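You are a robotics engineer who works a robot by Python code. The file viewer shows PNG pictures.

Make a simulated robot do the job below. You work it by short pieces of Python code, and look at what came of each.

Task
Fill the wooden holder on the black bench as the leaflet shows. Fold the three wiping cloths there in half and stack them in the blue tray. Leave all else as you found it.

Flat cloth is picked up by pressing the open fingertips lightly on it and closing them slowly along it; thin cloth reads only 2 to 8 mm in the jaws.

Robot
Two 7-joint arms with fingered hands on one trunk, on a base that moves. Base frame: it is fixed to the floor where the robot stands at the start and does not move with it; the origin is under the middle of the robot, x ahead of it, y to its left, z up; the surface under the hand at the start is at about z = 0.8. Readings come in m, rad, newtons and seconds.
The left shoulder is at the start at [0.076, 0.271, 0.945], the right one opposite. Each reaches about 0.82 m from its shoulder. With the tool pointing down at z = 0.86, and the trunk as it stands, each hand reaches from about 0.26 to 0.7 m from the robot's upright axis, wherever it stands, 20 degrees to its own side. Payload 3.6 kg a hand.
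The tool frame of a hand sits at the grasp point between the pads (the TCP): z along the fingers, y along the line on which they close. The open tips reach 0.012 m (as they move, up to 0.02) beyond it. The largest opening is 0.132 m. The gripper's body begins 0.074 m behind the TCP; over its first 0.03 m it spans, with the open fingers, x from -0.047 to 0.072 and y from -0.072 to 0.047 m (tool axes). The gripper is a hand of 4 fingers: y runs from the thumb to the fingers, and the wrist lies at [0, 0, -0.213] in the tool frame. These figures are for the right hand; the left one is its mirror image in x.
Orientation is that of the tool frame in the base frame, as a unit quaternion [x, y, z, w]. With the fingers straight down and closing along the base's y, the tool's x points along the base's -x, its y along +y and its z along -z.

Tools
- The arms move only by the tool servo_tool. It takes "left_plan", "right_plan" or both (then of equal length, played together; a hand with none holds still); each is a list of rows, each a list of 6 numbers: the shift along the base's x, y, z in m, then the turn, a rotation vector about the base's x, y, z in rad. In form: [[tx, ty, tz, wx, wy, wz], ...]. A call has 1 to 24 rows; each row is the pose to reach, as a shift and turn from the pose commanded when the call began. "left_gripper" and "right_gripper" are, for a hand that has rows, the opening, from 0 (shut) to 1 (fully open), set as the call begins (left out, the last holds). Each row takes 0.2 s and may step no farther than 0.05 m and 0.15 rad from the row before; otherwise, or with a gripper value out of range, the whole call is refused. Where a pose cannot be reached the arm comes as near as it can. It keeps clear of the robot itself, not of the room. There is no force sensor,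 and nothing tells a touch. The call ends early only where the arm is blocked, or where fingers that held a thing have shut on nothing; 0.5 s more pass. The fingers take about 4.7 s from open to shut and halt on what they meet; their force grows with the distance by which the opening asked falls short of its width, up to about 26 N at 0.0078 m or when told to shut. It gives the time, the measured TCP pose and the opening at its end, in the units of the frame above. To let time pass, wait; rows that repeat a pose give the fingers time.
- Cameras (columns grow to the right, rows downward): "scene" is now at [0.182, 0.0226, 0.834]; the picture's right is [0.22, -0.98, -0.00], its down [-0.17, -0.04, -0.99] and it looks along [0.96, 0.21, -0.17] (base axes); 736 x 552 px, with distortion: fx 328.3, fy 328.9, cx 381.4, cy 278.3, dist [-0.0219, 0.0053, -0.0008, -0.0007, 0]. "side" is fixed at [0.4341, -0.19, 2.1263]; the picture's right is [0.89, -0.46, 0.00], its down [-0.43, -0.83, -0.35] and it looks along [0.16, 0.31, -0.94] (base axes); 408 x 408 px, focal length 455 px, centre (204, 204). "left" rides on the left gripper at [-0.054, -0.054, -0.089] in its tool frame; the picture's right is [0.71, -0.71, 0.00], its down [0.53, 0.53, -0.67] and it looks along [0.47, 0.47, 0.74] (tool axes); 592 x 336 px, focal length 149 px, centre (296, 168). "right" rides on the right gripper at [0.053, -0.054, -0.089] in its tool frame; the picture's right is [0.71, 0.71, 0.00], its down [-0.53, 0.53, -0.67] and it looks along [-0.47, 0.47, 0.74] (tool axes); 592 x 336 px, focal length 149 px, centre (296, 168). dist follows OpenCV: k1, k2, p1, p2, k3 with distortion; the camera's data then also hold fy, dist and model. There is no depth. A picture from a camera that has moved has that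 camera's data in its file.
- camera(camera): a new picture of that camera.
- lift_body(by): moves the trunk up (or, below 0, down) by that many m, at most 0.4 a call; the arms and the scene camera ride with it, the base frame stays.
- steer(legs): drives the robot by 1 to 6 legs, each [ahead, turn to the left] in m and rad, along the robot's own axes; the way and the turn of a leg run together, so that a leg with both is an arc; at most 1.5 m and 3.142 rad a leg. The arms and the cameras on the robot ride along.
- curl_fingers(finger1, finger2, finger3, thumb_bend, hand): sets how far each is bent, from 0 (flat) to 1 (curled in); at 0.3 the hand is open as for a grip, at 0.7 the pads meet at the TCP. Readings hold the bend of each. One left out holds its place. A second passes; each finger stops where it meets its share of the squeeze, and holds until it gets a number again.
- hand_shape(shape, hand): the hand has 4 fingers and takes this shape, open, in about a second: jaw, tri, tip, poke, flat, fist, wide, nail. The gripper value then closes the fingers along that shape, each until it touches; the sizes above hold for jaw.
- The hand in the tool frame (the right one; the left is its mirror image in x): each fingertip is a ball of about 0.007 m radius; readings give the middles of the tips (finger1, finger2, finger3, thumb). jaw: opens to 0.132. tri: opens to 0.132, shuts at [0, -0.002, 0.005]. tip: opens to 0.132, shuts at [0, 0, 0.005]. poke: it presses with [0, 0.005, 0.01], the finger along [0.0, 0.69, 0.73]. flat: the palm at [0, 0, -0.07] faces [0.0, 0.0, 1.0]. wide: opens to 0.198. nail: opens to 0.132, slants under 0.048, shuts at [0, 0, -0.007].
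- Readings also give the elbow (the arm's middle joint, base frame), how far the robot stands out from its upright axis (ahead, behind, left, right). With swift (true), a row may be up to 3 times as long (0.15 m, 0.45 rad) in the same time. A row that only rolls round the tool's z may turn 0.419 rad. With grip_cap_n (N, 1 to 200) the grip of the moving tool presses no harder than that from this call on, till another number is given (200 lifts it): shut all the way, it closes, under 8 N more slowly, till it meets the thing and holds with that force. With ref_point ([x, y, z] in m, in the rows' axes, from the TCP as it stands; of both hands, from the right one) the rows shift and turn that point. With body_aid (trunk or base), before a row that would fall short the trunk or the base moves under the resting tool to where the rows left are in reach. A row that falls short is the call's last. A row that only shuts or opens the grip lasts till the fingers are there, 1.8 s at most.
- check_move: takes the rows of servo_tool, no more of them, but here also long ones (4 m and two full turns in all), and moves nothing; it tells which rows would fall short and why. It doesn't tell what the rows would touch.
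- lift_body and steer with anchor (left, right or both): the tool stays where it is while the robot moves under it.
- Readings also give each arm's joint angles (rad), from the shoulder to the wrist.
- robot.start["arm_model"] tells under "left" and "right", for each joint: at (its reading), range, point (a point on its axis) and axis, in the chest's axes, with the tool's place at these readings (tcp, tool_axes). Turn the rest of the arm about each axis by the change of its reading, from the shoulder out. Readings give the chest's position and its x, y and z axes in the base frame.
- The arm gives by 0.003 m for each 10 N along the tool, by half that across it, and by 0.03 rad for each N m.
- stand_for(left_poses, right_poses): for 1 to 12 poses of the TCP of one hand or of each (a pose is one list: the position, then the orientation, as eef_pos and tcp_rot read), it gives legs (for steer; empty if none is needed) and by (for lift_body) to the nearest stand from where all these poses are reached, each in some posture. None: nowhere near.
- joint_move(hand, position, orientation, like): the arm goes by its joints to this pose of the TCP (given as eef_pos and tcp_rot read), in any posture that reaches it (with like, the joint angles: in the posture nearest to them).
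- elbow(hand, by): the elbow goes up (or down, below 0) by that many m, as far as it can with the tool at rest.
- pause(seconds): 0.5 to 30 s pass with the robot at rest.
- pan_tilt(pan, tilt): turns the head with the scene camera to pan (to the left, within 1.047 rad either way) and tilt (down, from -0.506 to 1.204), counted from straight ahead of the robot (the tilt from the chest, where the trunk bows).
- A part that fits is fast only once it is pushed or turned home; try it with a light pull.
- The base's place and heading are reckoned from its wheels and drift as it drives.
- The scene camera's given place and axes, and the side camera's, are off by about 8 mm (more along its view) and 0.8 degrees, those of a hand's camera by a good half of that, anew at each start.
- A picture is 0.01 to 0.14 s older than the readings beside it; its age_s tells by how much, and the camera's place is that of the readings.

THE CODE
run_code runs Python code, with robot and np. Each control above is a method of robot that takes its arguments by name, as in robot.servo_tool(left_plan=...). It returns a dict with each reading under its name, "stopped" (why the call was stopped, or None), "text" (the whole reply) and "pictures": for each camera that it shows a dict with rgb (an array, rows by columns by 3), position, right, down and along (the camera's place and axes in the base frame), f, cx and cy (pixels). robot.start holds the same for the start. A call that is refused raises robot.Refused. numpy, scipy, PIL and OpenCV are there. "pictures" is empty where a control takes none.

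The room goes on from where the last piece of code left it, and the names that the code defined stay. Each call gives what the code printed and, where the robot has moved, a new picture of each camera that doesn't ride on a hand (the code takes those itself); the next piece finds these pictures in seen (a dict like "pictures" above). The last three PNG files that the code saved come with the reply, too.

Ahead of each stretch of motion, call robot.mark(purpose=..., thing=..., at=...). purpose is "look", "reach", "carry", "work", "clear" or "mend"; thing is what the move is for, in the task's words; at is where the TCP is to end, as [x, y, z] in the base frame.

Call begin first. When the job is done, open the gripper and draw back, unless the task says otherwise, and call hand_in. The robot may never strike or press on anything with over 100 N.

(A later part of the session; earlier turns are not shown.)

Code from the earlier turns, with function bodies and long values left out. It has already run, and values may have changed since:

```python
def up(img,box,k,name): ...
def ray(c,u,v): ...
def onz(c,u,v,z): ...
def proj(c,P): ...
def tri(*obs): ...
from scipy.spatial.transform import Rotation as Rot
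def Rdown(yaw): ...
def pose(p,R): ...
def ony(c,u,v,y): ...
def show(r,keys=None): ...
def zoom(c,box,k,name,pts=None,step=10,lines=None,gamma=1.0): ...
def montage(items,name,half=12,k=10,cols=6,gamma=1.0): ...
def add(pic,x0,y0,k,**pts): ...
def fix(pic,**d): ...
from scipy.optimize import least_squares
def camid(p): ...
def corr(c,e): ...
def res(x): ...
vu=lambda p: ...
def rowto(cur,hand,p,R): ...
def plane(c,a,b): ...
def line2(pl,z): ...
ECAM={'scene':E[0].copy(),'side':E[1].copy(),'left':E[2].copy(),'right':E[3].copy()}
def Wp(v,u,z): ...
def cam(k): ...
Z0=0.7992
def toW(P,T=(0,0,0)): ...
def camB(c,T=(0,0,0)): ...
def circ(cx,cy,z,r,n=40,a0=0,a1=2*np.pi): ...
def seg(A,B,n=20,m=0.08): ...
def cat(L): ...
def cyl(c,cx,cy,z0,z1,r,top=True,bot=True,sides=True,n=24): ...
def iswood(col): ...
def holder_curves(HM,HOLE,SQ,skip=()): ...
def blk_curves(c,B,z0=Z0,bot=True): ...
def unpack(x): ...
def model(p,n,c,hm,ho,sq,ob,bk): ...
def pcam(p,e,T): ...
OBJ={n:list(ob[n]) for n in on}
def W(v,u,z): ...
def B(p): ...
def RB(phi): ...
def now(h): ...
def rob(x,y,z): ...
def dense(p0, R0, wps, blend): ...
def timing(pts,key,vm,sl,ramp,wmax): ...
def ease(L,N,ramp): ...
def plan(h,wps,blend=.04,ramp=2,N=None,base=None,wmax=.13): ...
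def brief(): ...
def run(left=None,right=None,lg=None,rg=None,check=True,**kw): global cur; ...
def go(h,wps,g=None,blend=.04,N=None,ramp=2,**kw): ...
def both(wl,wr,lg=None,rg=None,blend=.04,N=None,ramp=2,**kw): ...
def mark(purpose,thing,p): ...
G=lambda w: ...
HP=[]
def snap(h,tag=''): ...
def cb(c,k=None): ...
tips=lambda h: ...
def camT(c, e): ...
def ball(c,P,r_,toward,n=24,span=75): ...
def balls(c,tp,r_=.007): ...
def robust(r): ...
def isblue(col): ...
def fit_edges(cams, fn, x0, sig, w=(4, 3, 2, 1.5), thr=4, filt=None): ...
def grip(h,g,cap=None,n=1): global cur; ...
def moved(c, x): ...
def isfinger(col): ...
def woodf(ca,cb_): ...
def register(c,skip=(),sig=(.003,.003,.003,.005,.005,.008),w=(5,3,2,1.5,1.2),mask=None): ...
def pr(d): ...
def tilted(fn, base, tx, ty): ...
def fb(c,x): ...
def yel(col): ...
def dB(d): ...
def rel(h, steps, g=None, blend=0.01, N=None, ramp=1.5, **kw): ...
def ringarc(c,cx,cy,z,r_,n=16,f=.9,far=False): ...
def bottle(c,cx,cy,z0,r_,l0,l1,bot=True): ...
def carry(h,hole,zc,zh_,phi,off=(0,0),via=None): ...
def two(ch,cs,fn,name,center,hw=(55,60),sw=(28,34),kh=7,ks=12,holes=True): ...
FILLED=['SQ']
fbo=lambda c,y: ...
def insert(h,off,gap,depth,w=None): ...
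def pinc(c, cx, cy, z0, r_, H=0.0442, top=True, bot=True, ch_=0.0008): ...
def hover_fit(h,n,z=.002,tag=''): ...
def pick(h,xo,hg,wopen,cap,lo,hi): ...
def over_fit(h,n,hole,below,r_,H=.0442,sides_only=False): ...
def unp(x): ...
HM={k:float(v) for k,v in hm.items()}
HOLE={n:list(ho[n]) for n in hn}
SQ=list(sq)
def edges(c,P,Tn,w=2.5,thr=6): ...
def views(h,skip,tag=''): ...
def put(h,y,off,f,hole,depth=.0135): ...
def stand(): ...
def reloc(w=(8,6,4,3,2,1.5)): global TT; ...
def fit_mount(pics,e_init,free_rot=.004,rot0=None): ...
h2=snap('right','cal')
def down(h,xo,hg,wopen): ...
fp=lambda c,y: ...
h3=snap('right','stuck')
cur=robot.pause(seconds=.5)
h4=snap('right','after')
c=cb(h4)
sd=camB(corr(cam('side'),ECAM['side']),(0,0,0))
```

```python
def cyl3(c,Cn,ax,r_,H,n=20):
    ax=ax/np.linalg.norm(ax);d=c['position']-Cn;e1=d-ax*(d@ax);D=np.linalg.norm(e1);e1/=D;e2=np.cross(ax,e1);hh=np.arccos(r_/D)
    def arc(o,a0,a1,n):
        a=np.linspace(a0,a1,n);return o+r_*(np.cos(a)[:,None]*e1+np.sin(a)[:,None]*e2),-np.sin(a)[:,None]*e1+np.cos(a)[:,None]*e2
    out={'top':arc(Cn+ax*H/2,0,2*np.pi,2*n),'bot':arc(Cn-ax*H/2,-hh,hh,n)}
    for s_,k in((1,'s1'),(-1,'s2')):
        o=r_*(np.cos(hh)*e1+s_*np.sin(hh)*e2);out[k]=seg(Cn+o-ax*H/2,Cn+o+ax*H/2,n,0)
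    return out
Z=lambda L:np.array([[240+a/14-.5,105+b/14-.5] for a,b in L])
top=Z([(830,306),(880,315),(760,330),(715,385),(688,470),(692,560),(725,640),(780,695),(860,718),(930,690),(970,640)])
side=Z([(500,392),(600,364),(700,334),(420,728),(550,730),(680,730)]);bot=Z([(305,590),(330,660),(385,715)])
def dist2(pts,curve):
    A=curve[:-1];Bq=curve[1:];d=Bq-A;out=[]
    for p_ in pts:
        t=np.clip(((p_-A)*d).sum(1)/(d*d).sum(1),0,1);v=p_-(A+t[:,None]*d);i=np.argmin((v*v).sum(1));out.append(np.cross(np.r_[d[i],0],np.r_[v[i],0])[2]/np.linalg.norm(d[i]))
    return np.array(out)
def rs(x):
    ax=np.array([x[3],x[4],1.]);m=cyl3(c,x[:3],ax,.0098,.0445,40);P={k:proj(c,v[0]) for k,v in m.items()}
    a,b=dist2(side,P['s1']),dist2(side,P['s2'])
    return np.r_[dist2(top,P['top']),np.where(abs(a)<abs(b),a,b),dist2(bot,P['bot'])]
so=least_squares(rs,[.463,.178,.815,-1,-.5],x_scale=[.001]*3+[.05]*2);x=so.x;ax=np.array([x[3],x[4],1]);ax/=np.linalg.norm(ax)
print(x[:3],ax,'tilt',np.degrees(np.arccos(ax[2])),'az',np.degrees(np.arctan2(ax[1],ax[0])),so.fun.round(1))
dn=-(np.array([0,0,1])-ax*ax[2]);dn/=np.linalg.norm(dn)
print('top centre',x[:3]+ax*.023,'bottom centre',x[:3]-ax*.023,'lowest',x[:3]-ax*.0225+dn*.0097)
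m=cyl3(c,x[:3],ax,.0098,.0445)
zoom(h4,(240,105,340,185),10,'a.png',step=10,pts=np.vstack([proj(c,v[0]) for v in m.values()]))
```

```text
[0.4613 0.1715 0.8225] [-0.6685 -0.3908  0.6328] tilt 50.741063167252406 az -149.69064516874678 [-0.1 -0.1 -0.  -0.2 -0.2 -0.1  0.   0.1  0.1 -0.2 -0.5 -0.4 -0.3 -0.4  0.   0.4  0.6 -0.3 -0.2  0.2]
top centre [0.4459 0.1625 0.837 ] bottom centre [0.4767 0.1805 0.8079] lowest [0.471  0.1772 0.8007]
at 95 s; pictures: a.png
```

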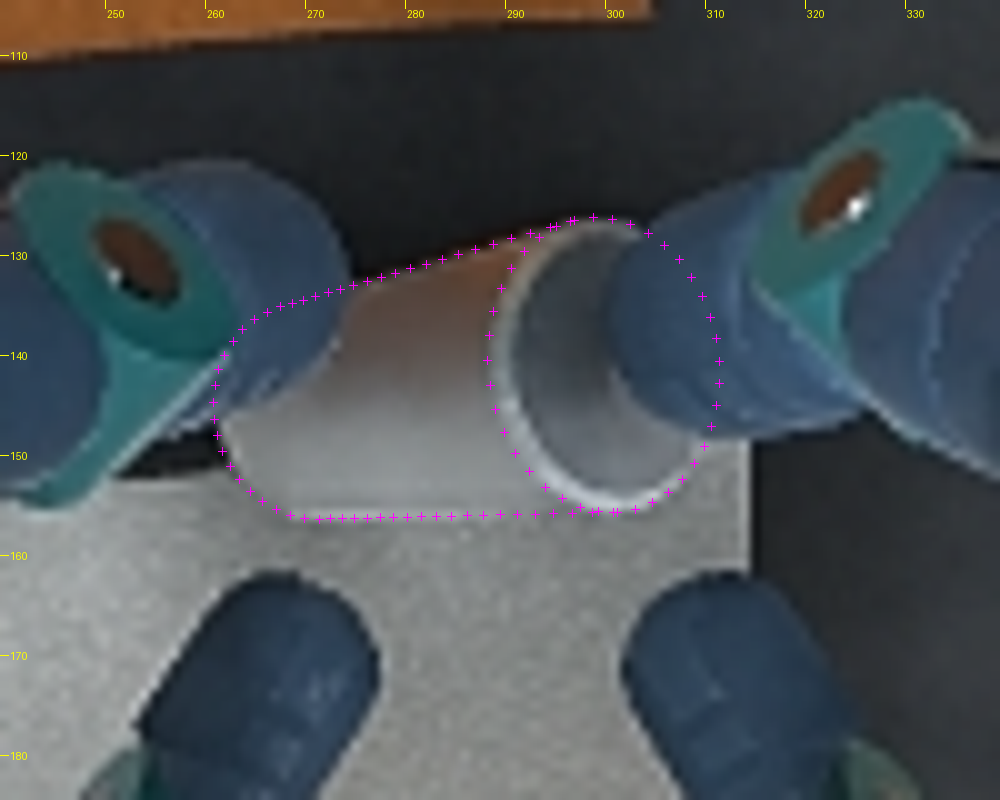

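```python
mark('mend','tipped middle steel pin',W(.4565,.1726,.836))
f1=np.array(robot.check_move(right_plan=[[0]*6])['right fingertips at the last pose, as now bent (base frame)'])
ref=f1[0]-f1[[1,3]].mean(0)+np.array([0,0,-.005]);print(ref)
e125=dB([np.cos(np.radians(123)),np.sin(np.radians(123)),0])
rows=[[0,0,-.0005*t,*(e125*np.radians(10)*t)] for t in(.1,.3,.5,.7,.9,1)]
cur=robot.servo_tool(right_plan=[list(map(float,r_)) for r_ in rows],ref_point=[float(a) for a in ref],grip_cap_n=8)
brief();print(cur['right_fingertips'],cur['right_bend'])
h5=snap('right','tipped');c=cb(h5)
zoom(h5,(240,105,340,185),14,'a.png',step=10)
```

```text
[-0.0115 -0.0165 -0.0045]
left vuz [0.6051 0.4786 0.9801] phi 13.3 zaxis [-0.006 -0.002 -1.   ] w 0.0345 q [1.662, 1.293, -1.478, 1.841, -1.309, 1.468, -0.681]
right vuz [0.4579 0.1737 0.8355] phi 34.7 zaxis [-0.148 -0.096 -0.984] w 0.0334 q [1.632, 0.22, -1.543, 1.848, 1.67, -1.312, -0.061]
t 96.8 stopped None chest [0.1877, 0.1615, 1.1132]
[[0.0241, -0.0002, 0.0047], [-0.0001, 0.0238, 0.0063], [-0.0241, -0.0002, 0.0052], [-0.0001, -0.0232, 0.0048]] [0.59, 0.6, 0.6, 0.6]
at 97 s; pictures: scene, side, a.png
```

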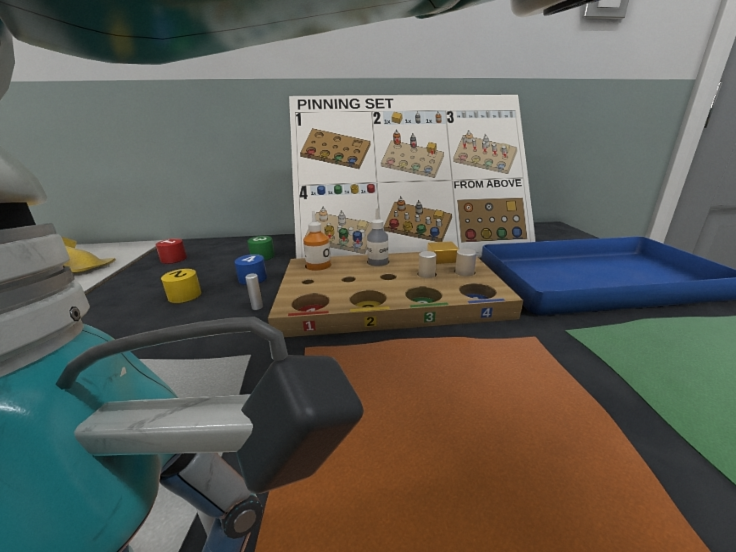

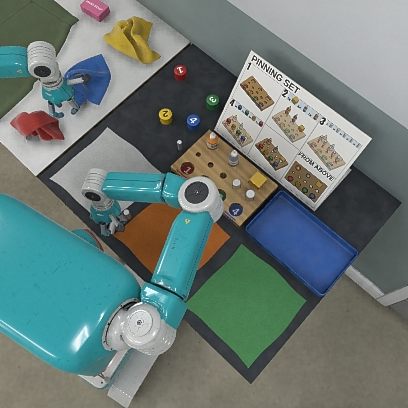

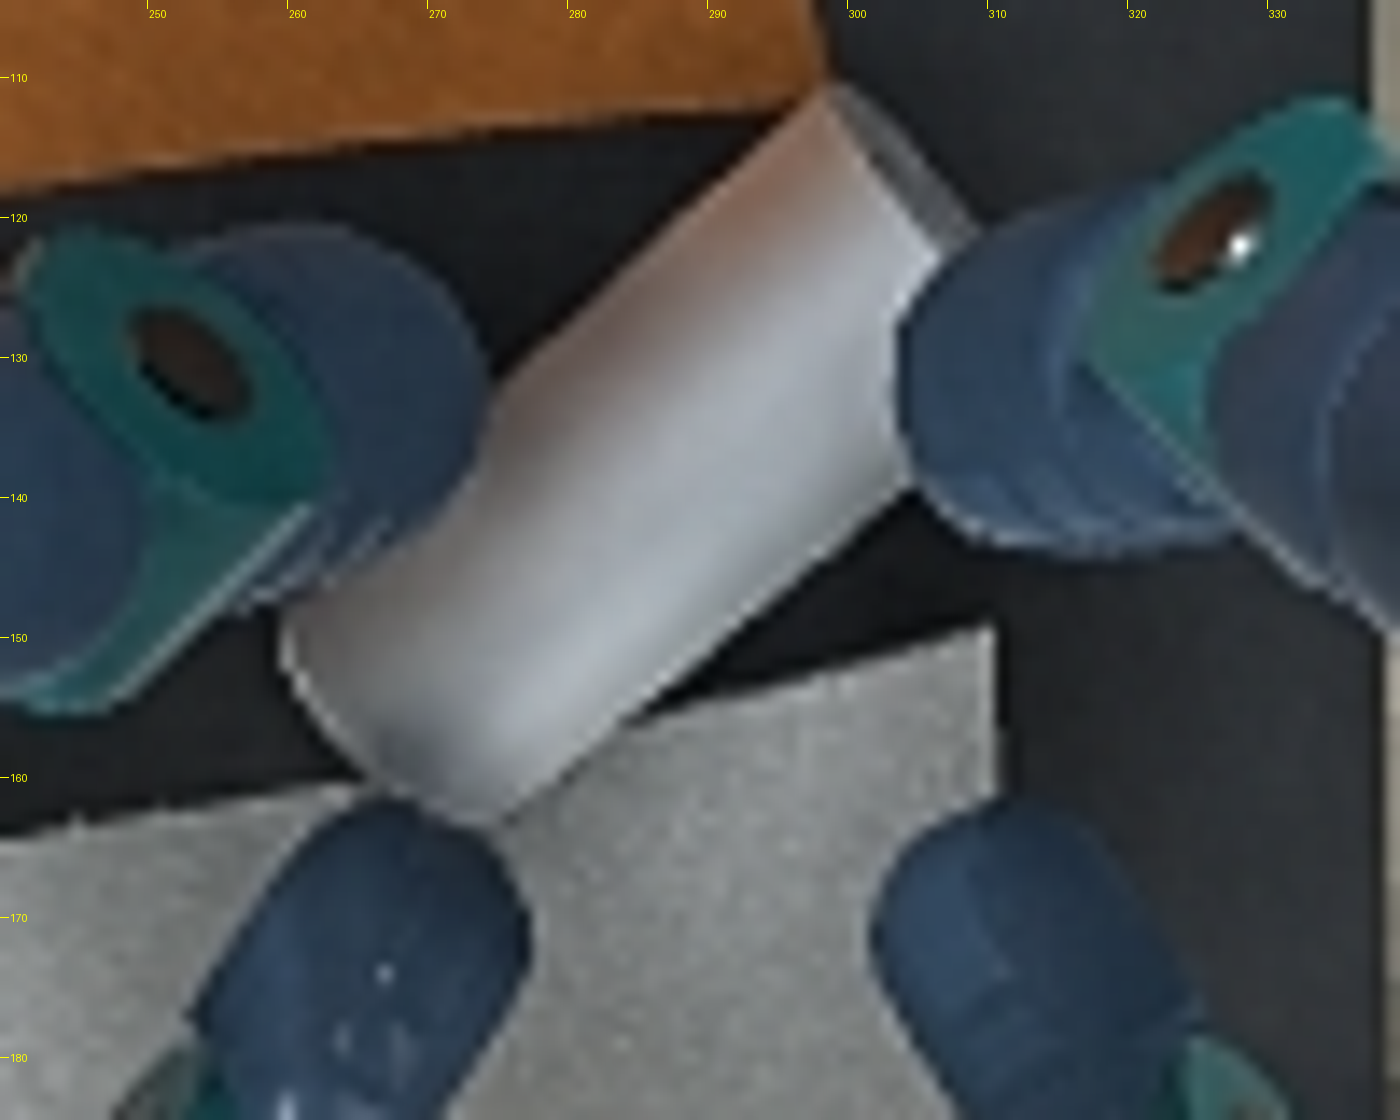

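```python
side=Z([(500,380),(650,240),(800,105),(520,812),(700,660),(900,492)]);top=Z([(835,85),(900,150),(960,215),(870,165),(920,240)]);bot=Z([(278,640),(300,705),(360,775)])
def rs(x):
    ax=np.array([np.cos(x[3]),np.sin(x[3]),0]);m=cyl3(c,x[:3],ax,.0099,.0448,40);P={k:proj(c,v[0]) for k,v in m.items()}
    a,b=dist2(side,P['s1']),dist2(side,P['s2'])
    return np.r_[dist2(top,P['top']),np.where(abs(a)<abs(b),a,b),dist2(bot,P['bot'])]
so=least_squares(rs,[.455,.168,.807,np.radians(215)],x_scale=[.001]*3+[.05]);LY=so.x.copy();print(LY,np.degrees(LY[3]),so.fun.round(1))
p=B(now('right')[0]);o=OBJ['p3']
mark('reach','second thinnest steel pin',W(o[0],o[1],.838))
go('right',[(W(p[0],p[1],.885),RB(35),.02),(W(o[0]-.003,o[1]+.001,.885),RB(35),.025),(W(o[0]-.003,o[1]+.001,.868),RB(35),.012)],blend=.02,g=G(.05))
brief();print(cur['right_fingertips'])
xo=hover_fit('right','p3',z=-.002)
zoom(HP[-1],(160,20,460,240),4,'b.png',step=20)
```

```text
[0.4569 0.1698 0.8105 3.6845] 211.1070031547397 [ 0.3  0.5  0.8  0.5  1.  -0.4 -0.2  0.3 -0.2  0.   0.3 -0.4  0.1  0.1]
left vuz [0.6052 0.4788 0.98  ] phi 13.3 zaxis [-0.006 -0.002 -1.   ] w 0.0345 q [1.66, 1.293, -1.478, 1.841, -1.311, 1.466, -0.681]
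right vuz [0.5161 0.1621 0.8676] phi 35.3 zaxis [ 0.001  0.004 -1.   ] w 0.0502 q [1.696, 0.379, -1.531, 1.951, 1.567, -1.297, -0.079]
t 98.9 stopped None chest [0.1877, 0.1618, 1.1141]
[[0.0327, 0.0003, 0.0049], [0.0008, 0.031, 0.0054], [-0.0321, 0.0007, 0.0042], [-0.0004, -0.0317, 0.0047]]
p3 [0.5152 0.1632 0.7974 0.0087] {'n': [64], 'rms': 0.87, 'sd': array([0.0002, 0.0006, 0.001 , 0.0001])} delta mm [-0.8634  1.1117]
at 99 s; pictures: scene, side, a.png, b.png
```

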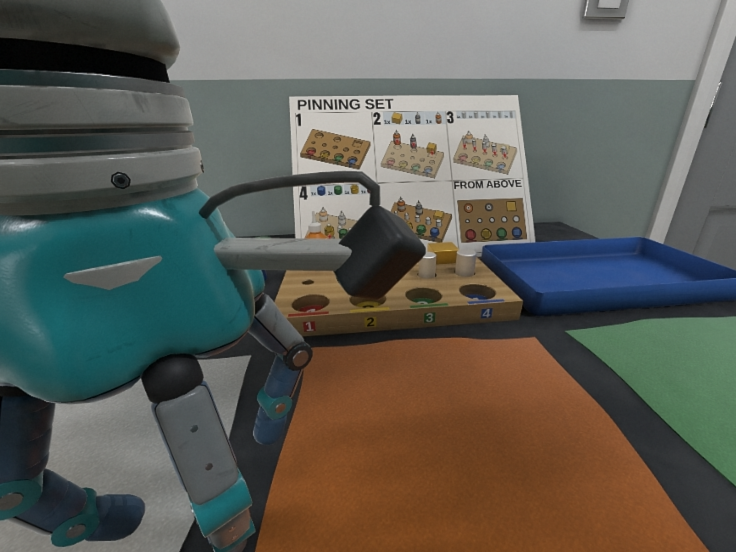

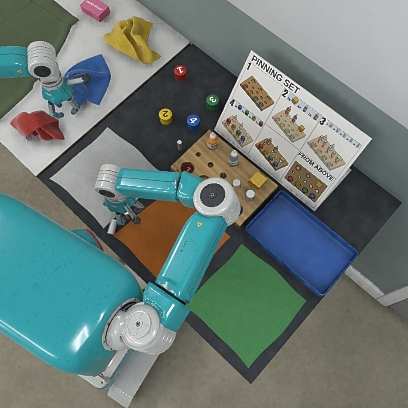

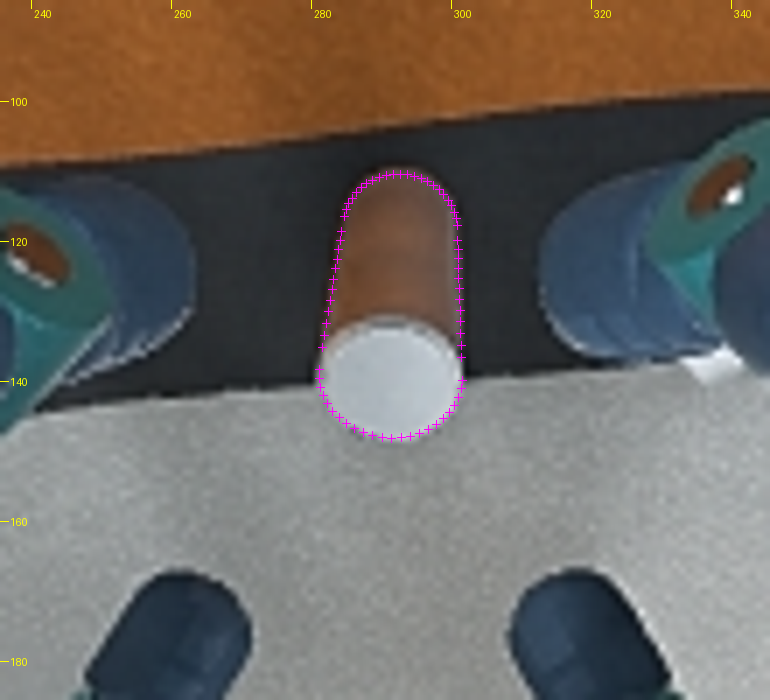

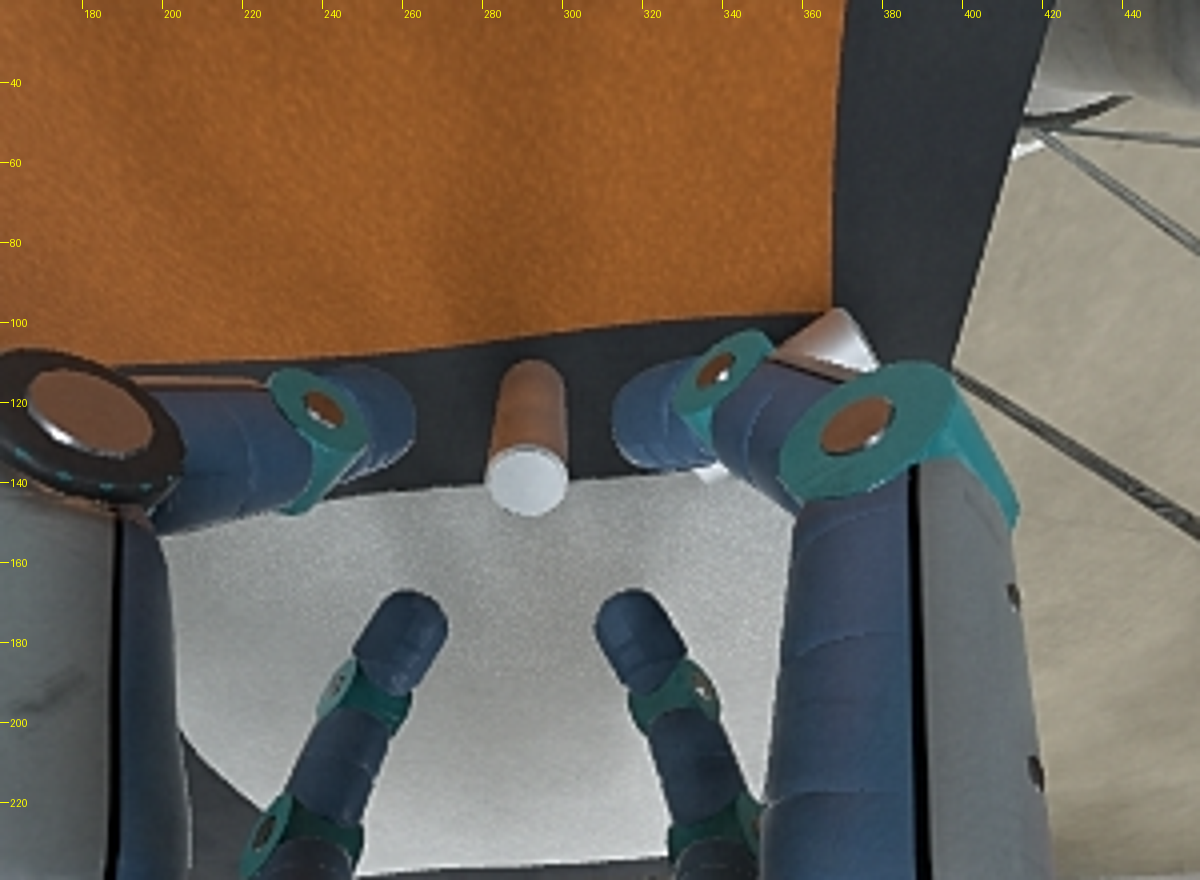

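```python
def down(h,xo,hg):
    p=B(now(h)[0]);d=np.r_[xo[:2]-p[:2],xo[2]+hg+.005-p[2]];assert np.linalg.norm(d[:2])<.008
    rel(h,[(d*[1,1,.35],None,.007),(d,None,.007)])
nof=lambda a,b:~isfinger(a)&~isfinger(b)
c1=cb(HP[-1])
x1,inf=fit_edges([c1],fp,[xo[0],xo[1]-.001,.7995,.0083],[.003,.003,.0015,.00015],w=(3,2,1.5),thr=4,filt=nof);print(x1,inf)
down('right',x1,.035)
c2=cb(snap('right','p3 low'))
x2,inf=fit_edges([c1,c2],fp,x1,[.003,.003,.003,.0002],w=(3,2,1.5),thr=4,filt=nof)
p=B(now('right')[0]);print(x2,inf,p,'delta',(x2[:2]-p[:2])*1e3,cur['right_fingertips'])
u,v=proj(c2,[x2[0],x2[1],x2[2]+.03])[0]
zoom(c2,(u-55,v-45,u+55,v+55),7,'a.png',pts=proj(c2,fp(c2,x2)[0]),step=20)
```

```text
[0.515  0.1622 0.7976 0.0084] {'n': [88], 'rms': 0.84, 'sd': array([0.0001, 0.0004, 0.0007, 0.0001])}
[0.515  0.1629 0.7964 0.0086] {'n': [88, 84], 'rms': 0.9, 'sd': array([0.0001, 0.0002, 0.0003, 0.    ])} [0.5141 0.1622 0.8381] delta [0.9811 0.7648] [[0.0327, 0.0003, 0.0049], [0.0008, 0.031, 0.0054], [-0.0322, -0.0005, 0.0062], [-0.0004, -0.0317, 0.0047]]
at 100 s; pictures: scene, side, a.png
```

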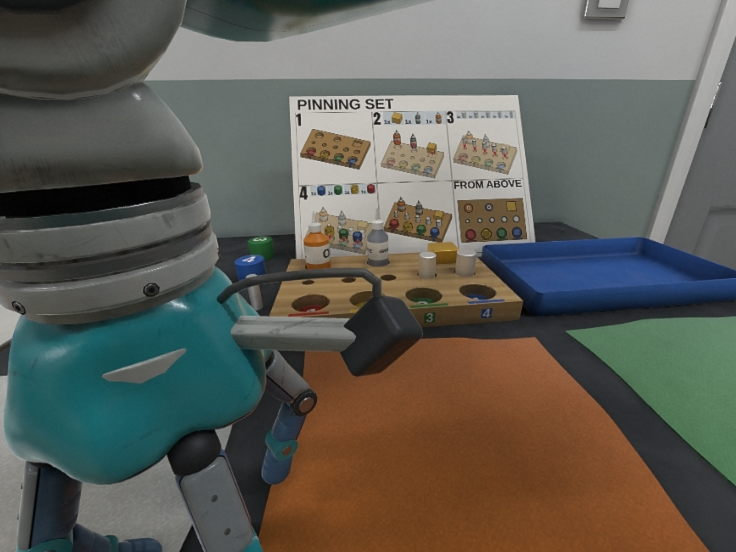

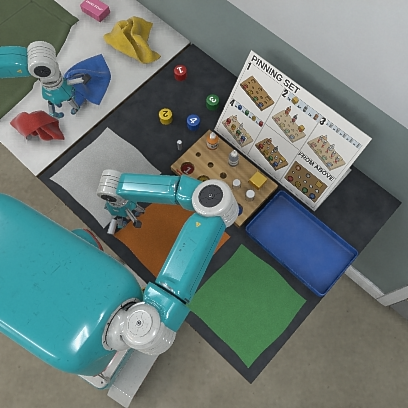

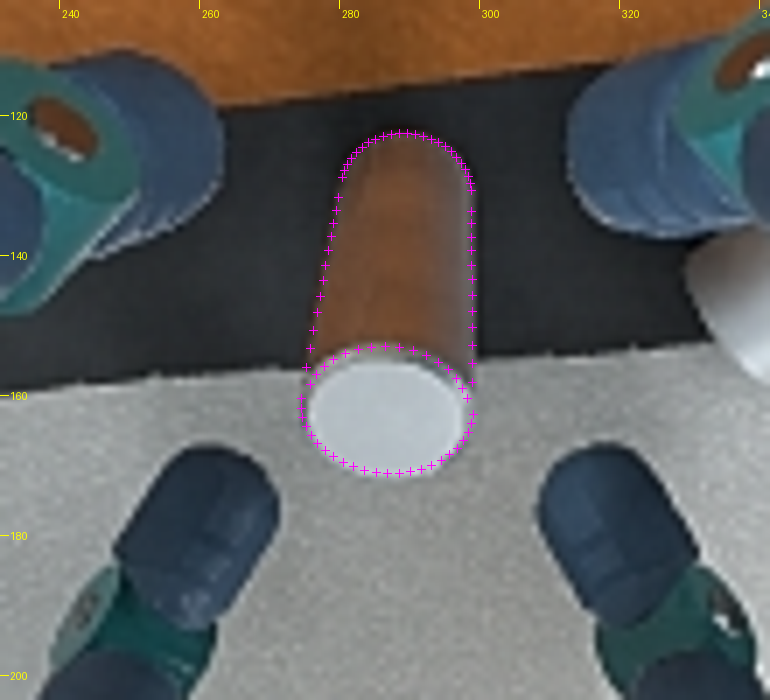

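```python
def close_at(h,d,cap,lo,hi):
    global cur
    row=[*map(float,dB([d[0],d[1],d[2] if len(d)>2 else 0])),0,0,0]
    cur=robot.servo_tool(**{h+'_plan':[row,row],h+'_gripper':0.0},grip_cap_n=cap)
    print('t',cur['time_s'],B(now(h)[0]),cur[h+'_width'],cur[h+'_fingertips'],cur['stopped'])
    if cur[h+'_width']>hi:
        grip(h,0,cap=cap);print('t',cur['time_s'],cur[h+'_width'],cur[h+'_fingertips'])
    assert lo<cur[h+'_width']<hi
close_at('right',(.001,.0006),10,.010,.0175)
c3=cb(snap('right','p3 grip'))
zoom(c3,(u-55,v-45,u+55,v+55),5,'b.png',pts=proj(c3,fp(c3,x2)[0]),step=20)
mark('carry','second thinnest steel pin to the second pin hole',W(*HOLE['H2'][:2],.85))
carry('right','H2',.892,.871,30,off=(0.002,0));brief()
y,off,f,ch,cs=over_fit('right','p3','H2',.0415,.0085,H=.046)
```

```text
t 101.3 [0.5151 0.1626 0.8378] 0.0322 [[0.0231, -0.0008, 0.0051], [0.0003, 0.0201, 0.0062], [-0.0211, -0.0006, 0.0059], [0.0, -0.0237, 0.005]] None
t 102.3 0.0143 [[0.0139, 0.0004, 0.005], [-0.0006, 0.0116, 0.0047], [-0.0119, -0.0002, 0.005], [-0.0005, -0.0157, 0.0056]]
left vuz [0.6053 0.4786 0.9801] phi 13.3 zaxis [-0.006 -0.002 -1.   ] w 0.0345 q [1.663, 1.295, -1.477, 1.841, -1.307, 1.47, -0.681]
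right vuz [0.8135 0.0878 0.8707] phi 30.0 zaxis [ 0.    -0.002 -1.   ] w 0.0153 q [1.581, 0.511, -1.506, 1.042, 1.716, -1.384, -1.059]
t 105.4 stopped None chest [0.188, 0.1618, 1.1128]
reg mm [ 1.8 -2.5  0.7] deg [-0.08  0.16 -0.31] 103 1.01
reg mm [ 0.3 -0.1 -1.1] deg [ 0.16 -0.17  0.  ] 258 0.72
[0.8162 0.0841 0.8287 0.0247 0.045  0.0088 0.0454] {'n': [47, 28], 'rms': 0.91, 'sd': array([0.0001, 0.0001, 0.0002, 0.0039, 0.007 , 0.0001, 0.0002])} off mm [-4.8092  3.1353] gap 0.004631635495661146 tilt deg [1.4164 2.5772]
at 105 s; pictures: scene, side, b.png, a.png
```

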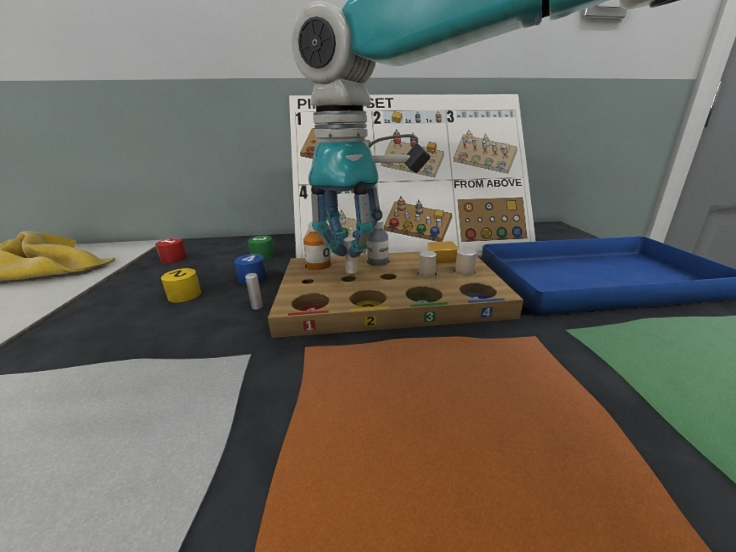

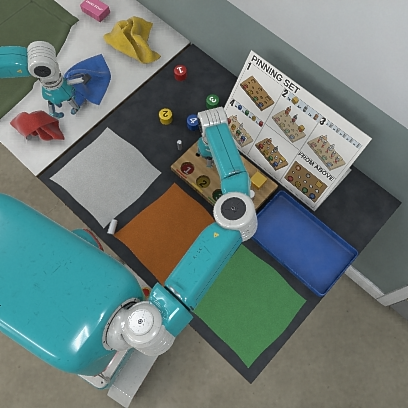

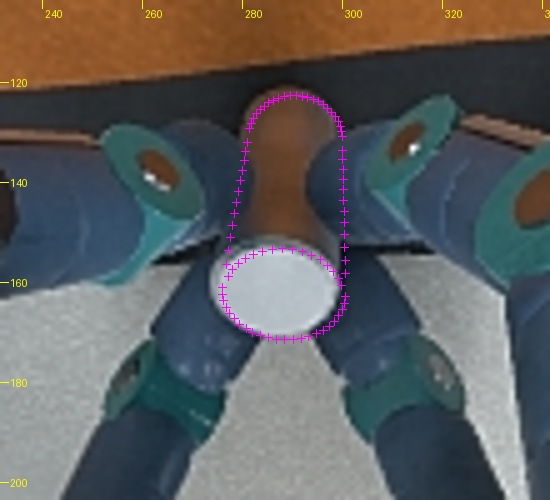

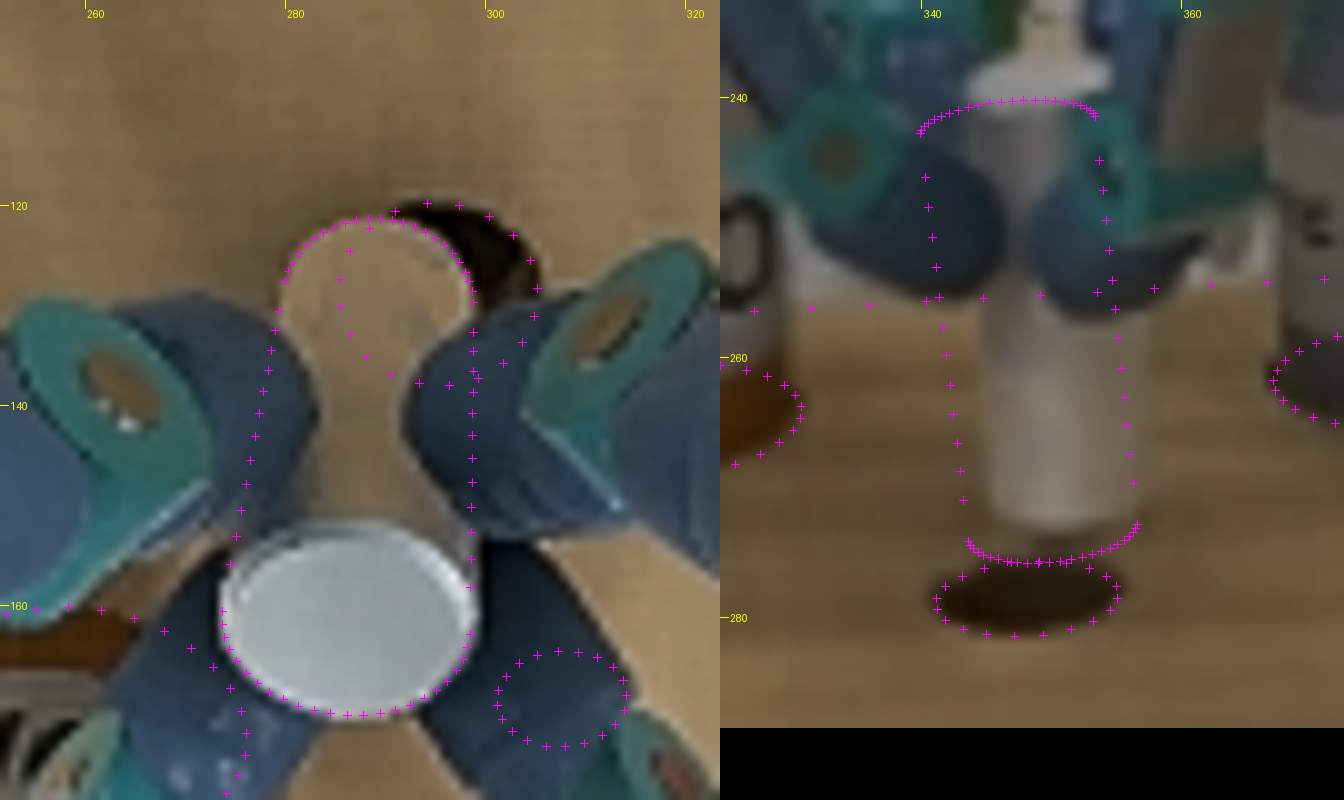

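```python
ch=register(moved(ch,np.zeros(6)),skip=tuple(FILLED),sig=(.003,.003,.003,.004,.004,.006),w=(2,1.5,1.2));pr(ch)
y,inf=fit_edges([ch,cs],f,[.8162,.0818,.833,0,0,.0085,.046],[.003,.003,.002,.03,.03,.0002,.0004],w=(1.5,1.5,1.2,1.2),thr=2.5,filt=nof)
off=np.array(HOLE['H2'][:2])-y[:2];print(y,inf,'off',off*1e3,'gap',y[2]-HM['zh'],np.degrees(y[3:5]))
two(ch,cs,lambda c:f(c,y),'a.png',y[:3]+[0,0,.018],hw=(36,40),sw=(24,28),kh=10,ks=13)
zoom(ch,(150,0,450,260),4,'b.png',pts=np.vstack([proj(ch,holder_curves(HM,HOLE,SQ,FILLED)[0])]),step=20)
```

```text
reg mm [0.1 0.  0. ] deg [-0.01  0.03 -0.01] 103 0.99
[ 0.8154  0.082   0.8333  0.0033 -0.0057  0.0084  0.046 ] {'n': [47, 45], 'rms': 0.71, 'sd': array([0.0001, 0.0001, 0.0001, 0.0031, 0.0053, 0.    , 0.0002])} off [-4.005   5.2677] gap 0.009209116607287515 [ 0.1881 -0.3269]
at 105 s; pictures: a.png, b.png
```

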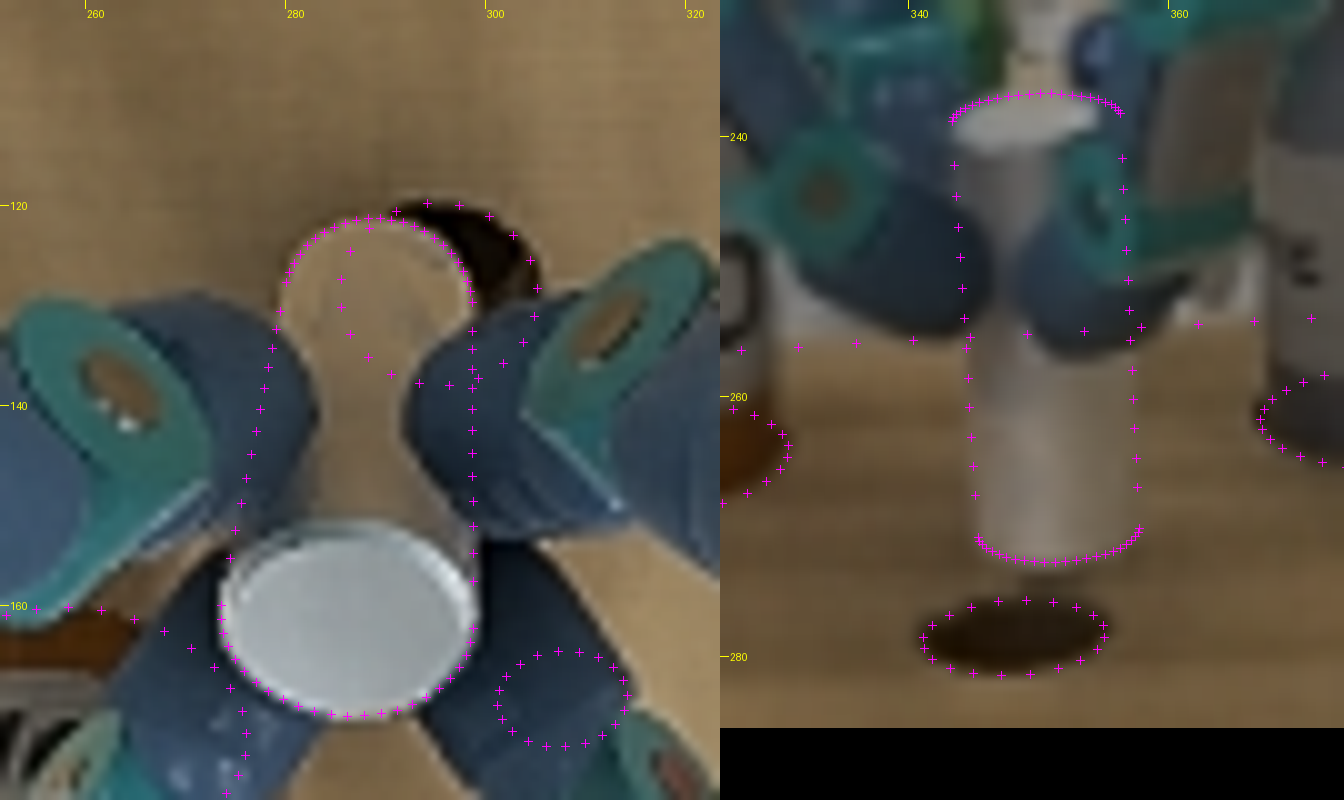

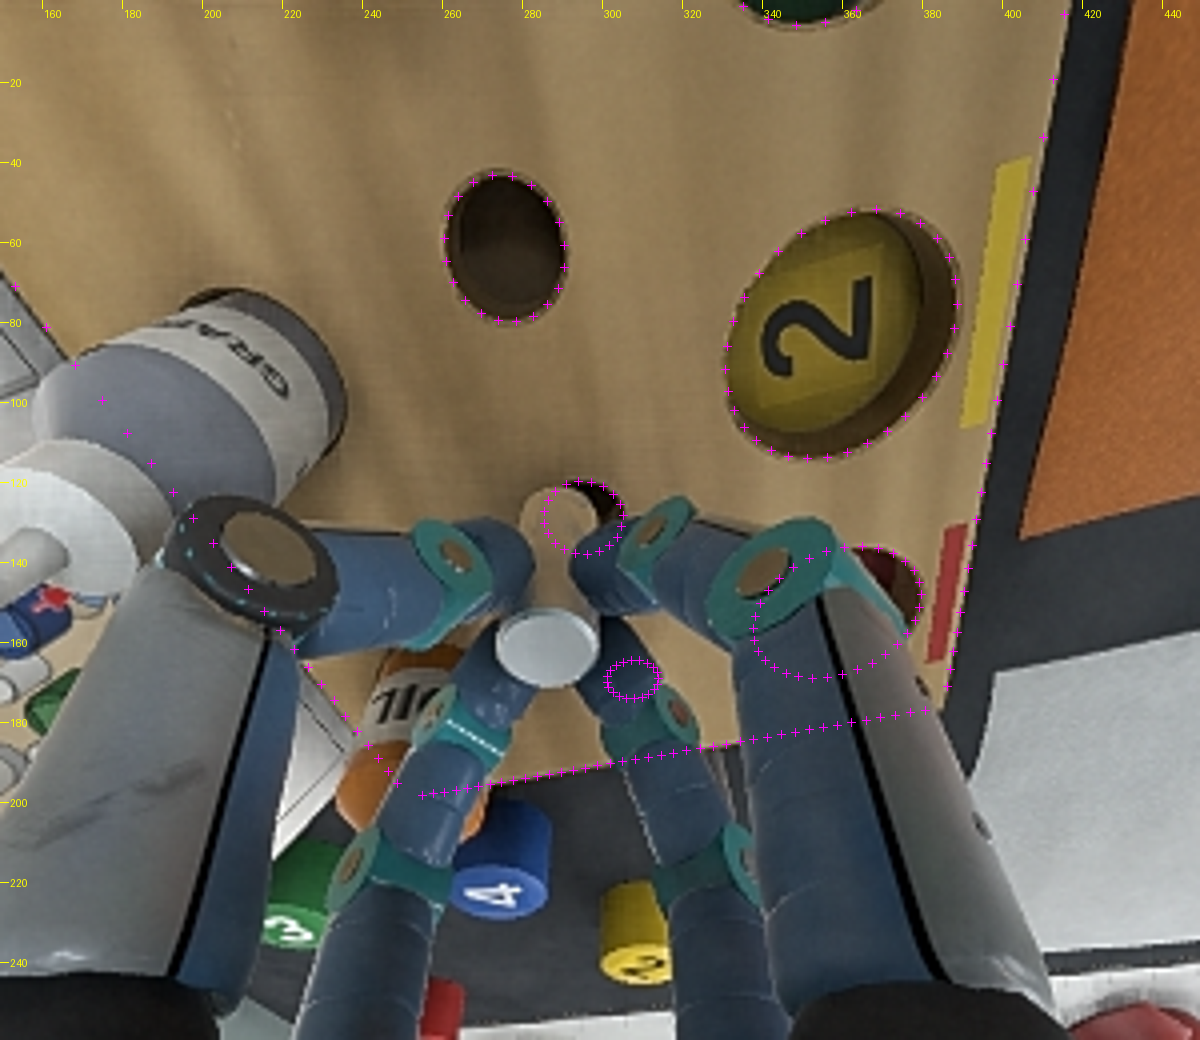

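```python
def refit(h,n,hole,y0,f,thr=2.5):
    ch,cs=views(h,tuple(FILLED),n+' over')
    y,inf=fit_edges([ch,cs],f,y0,[.003,.003,.002,.03,.03,.0002,.0004],w=(2,1.5,1.2,1.2),thr=thr,filt=nof)
    off=np.array(HOLE[hole][:2])-y[:2];print(y,inf,'off',off*1e3,'gap',y[2]-HM['zh'],np.degrees(y[3:5]))
    two(ch,cs,lambda c:f(c,y),'a.png',y[:3]+[0,0,.018],hw=(36,40),sw=(24,28),kh=10,ks=13)
    return y,off
rel('right',[([*off,-.0045],None,.004)])
y0=y.copy();y0[:3]+=np.r_[off,-.0045]
y,off=refit('right','p3','H2',y0,f)
```

```text
reg mm [ 1.4 -2.1  1.2] deg [-0.42 -0.08 -0.26] 103 1.01
reg mm [ 0.2 -0.1 -1.3] deg [ 0.16 -0.2   0.  ] 256 0.71
[0.8115 0.0869 0.8287 0.0024 0.0141 0.0083 0.046 ] {'n': [48, 50], 'rms': 0.63, 'sd': array([0.0001, 0.0001, 0.0001, 0.0032, 0.005 , 0.0001, 0.0001])} off [-0.0406  0.3696] gap 0.004615758335219211 [0.1363 0.81  ]
at 107 s; pictures: scene, side, a.png
```

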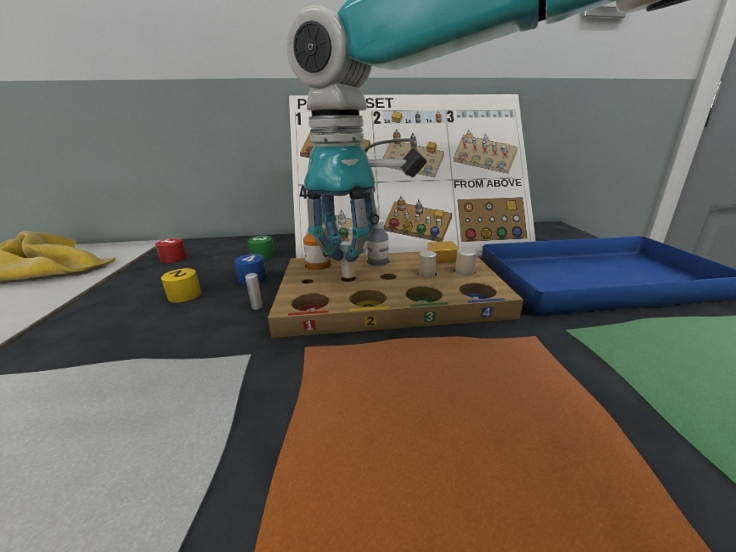

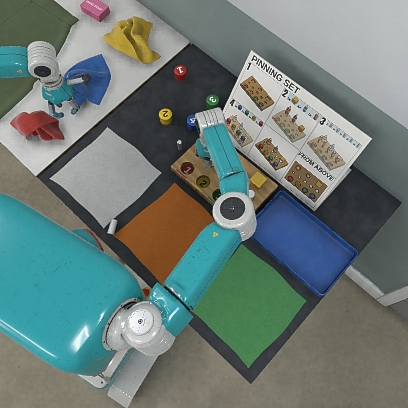

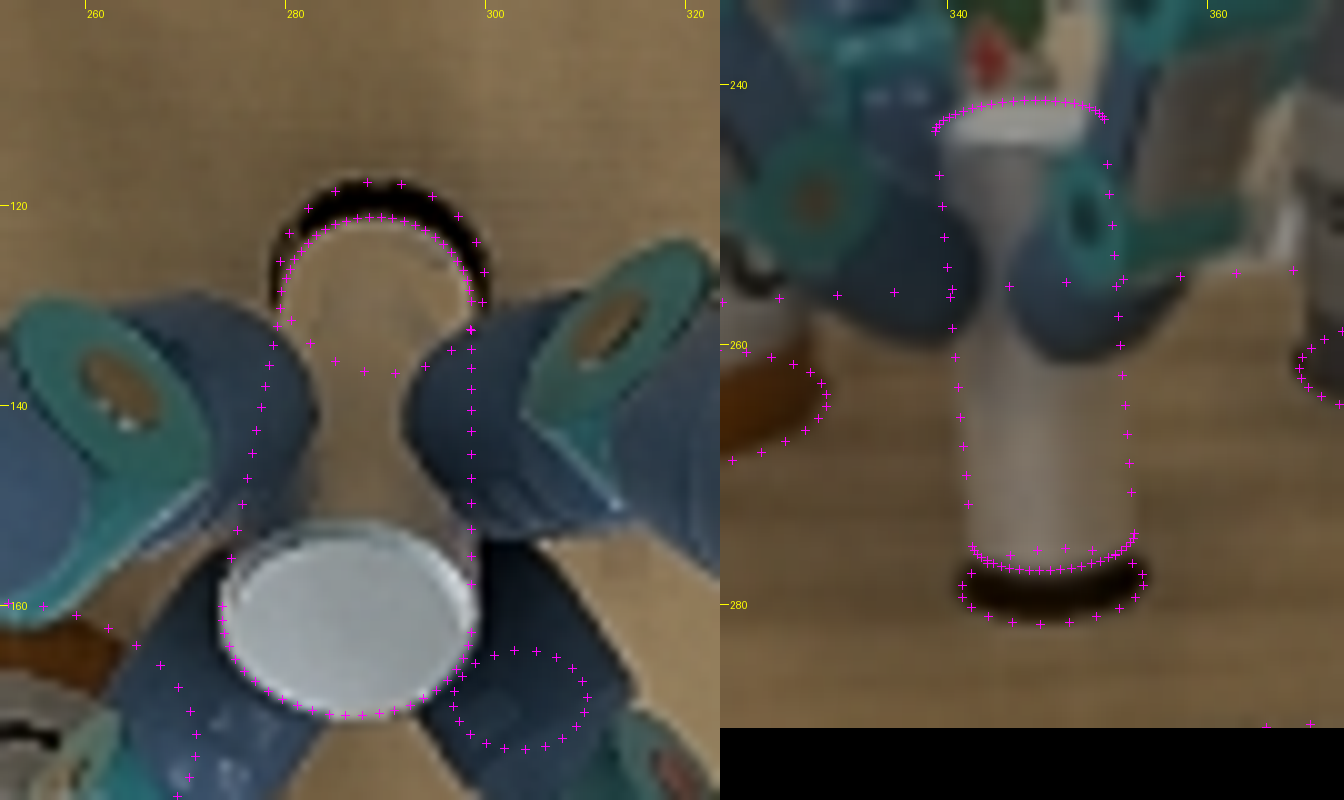

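```python
put('right',y,off,f,'H2')
```

```text
in [0.8091 0.093  0.848 ] 0.015 [[0.0125, 0.0002, 0.0055], [-0.0004, 0.0103, 0.0047], [-0.012, 0.0001, 0.005], [0.0008, -0.0153, 0.0042]] None
reg mm [ 1.8 -2.1  1.2] deg [-0.44  0.09 -0.27] 92 0.81
reg mm [ 0.2 -0.  -1.2] deg [ 0.16 -0.2   0.  ] 241 0.7
at 109 s; pictures: scene, side, a.png
```

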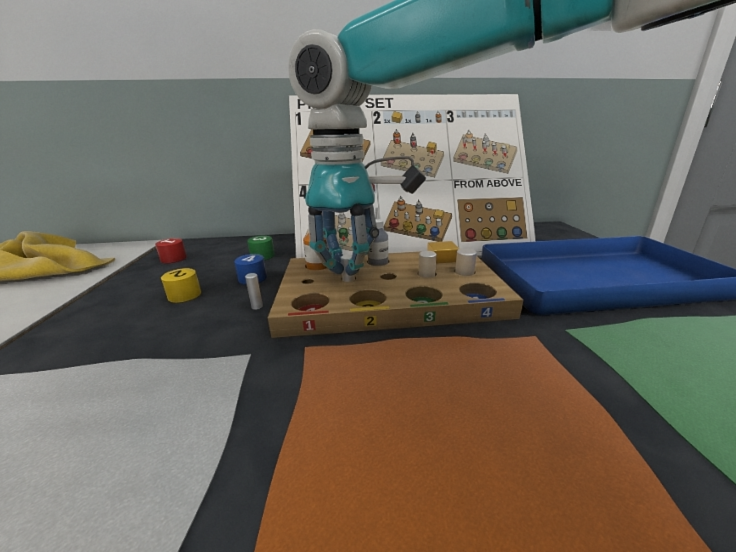

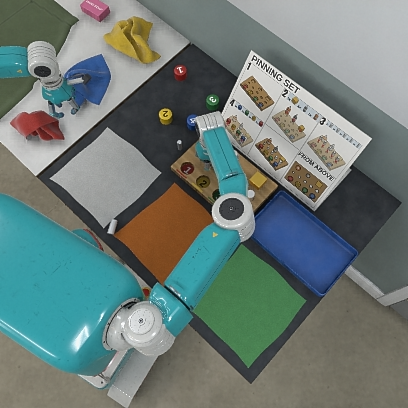

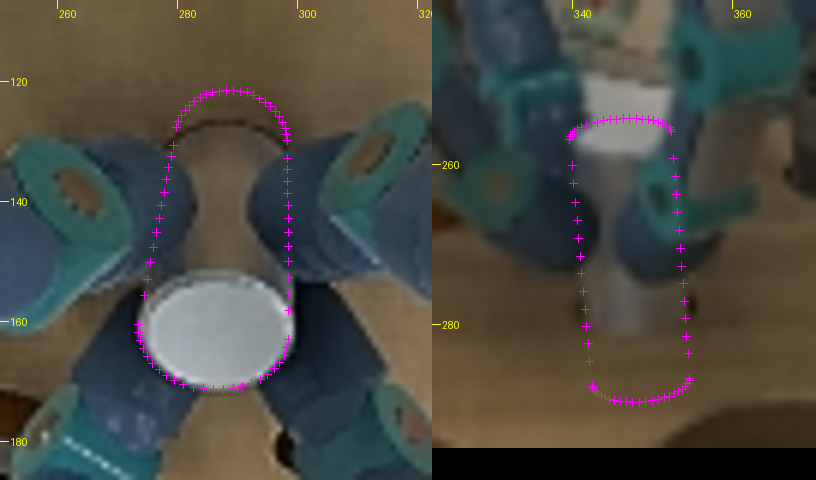

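```python
p=B(now('right')[0])
mark('clear','second thinnest steel pin',W(p[0],p[1],.90))
grip('right',G(.028));FILLED.append('H2')
def az(a): return np.array([np.cos(np.radians(a)),np.sin(np.radians(a)),0])
def lean(R,deg,toward):
    # lean the wrist toward the bench azimuth 'toward'
    return Rot.from_rotvec(dB(az(toward+90))*np.radians(deg))*R
Rp=lean(RB(31),30,211)
mark('mend','fallen middle steel pin',W(.445,.163,.815))
go('right',[(W(p[0],p[1],.905),RB(30),.025),(W(.60,.17,.90),lean(RB(31),27,211),.04)],blend=.03)
cur=robot.steer(legs=[[-.13,0]]);print(cur['stopped'],stand())
cur=robot.curl_fingers(hand='right',finger1=1.0,finger3=.5,finger2=.58,thumb_bend=.58)
print(cur['right_bend'],cur['right_fingertips'],cur['right_shape']);brief()
hc=snap('right','curl');zoom(hc,(100,0,500,336),3.2,'a.png',step=20)
```

```text
None (np.float64(0.09360988298745374), np.float64(0.05940181418114736), np.float64(12.269888095529305))
[0.75, 0.58, 0.54, 0.57] [[0.0036, 0.0005, -0.0039], [-0.0003, 0.0284, 0.0046], [-0.0335, -0.0001, 0.005], [0.0003, -0.0272, 0.0048]] fingers
left vuz [0.4746 0.4532 0.98  ] phi 13.5 zaxis [-0.006 -0.002 -1.   ] w 0.0345 q [1.663, 1.293, -1.477, 1.841, -1.307, 1.47, -0.681]
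right vuz [0.4711 0.1447 0.8998] phi 30.9 zaxis [ 0.39   0.232 -0.891] w 0.0147 q [1.731, 0.508, -1.564, 2.1, 1.1, -1.302, 0.162]
t 115.4 stopped None chest [0.0753, 0.0931, 1.1127]
at 115 s; pictures: scene, side, a.png
```

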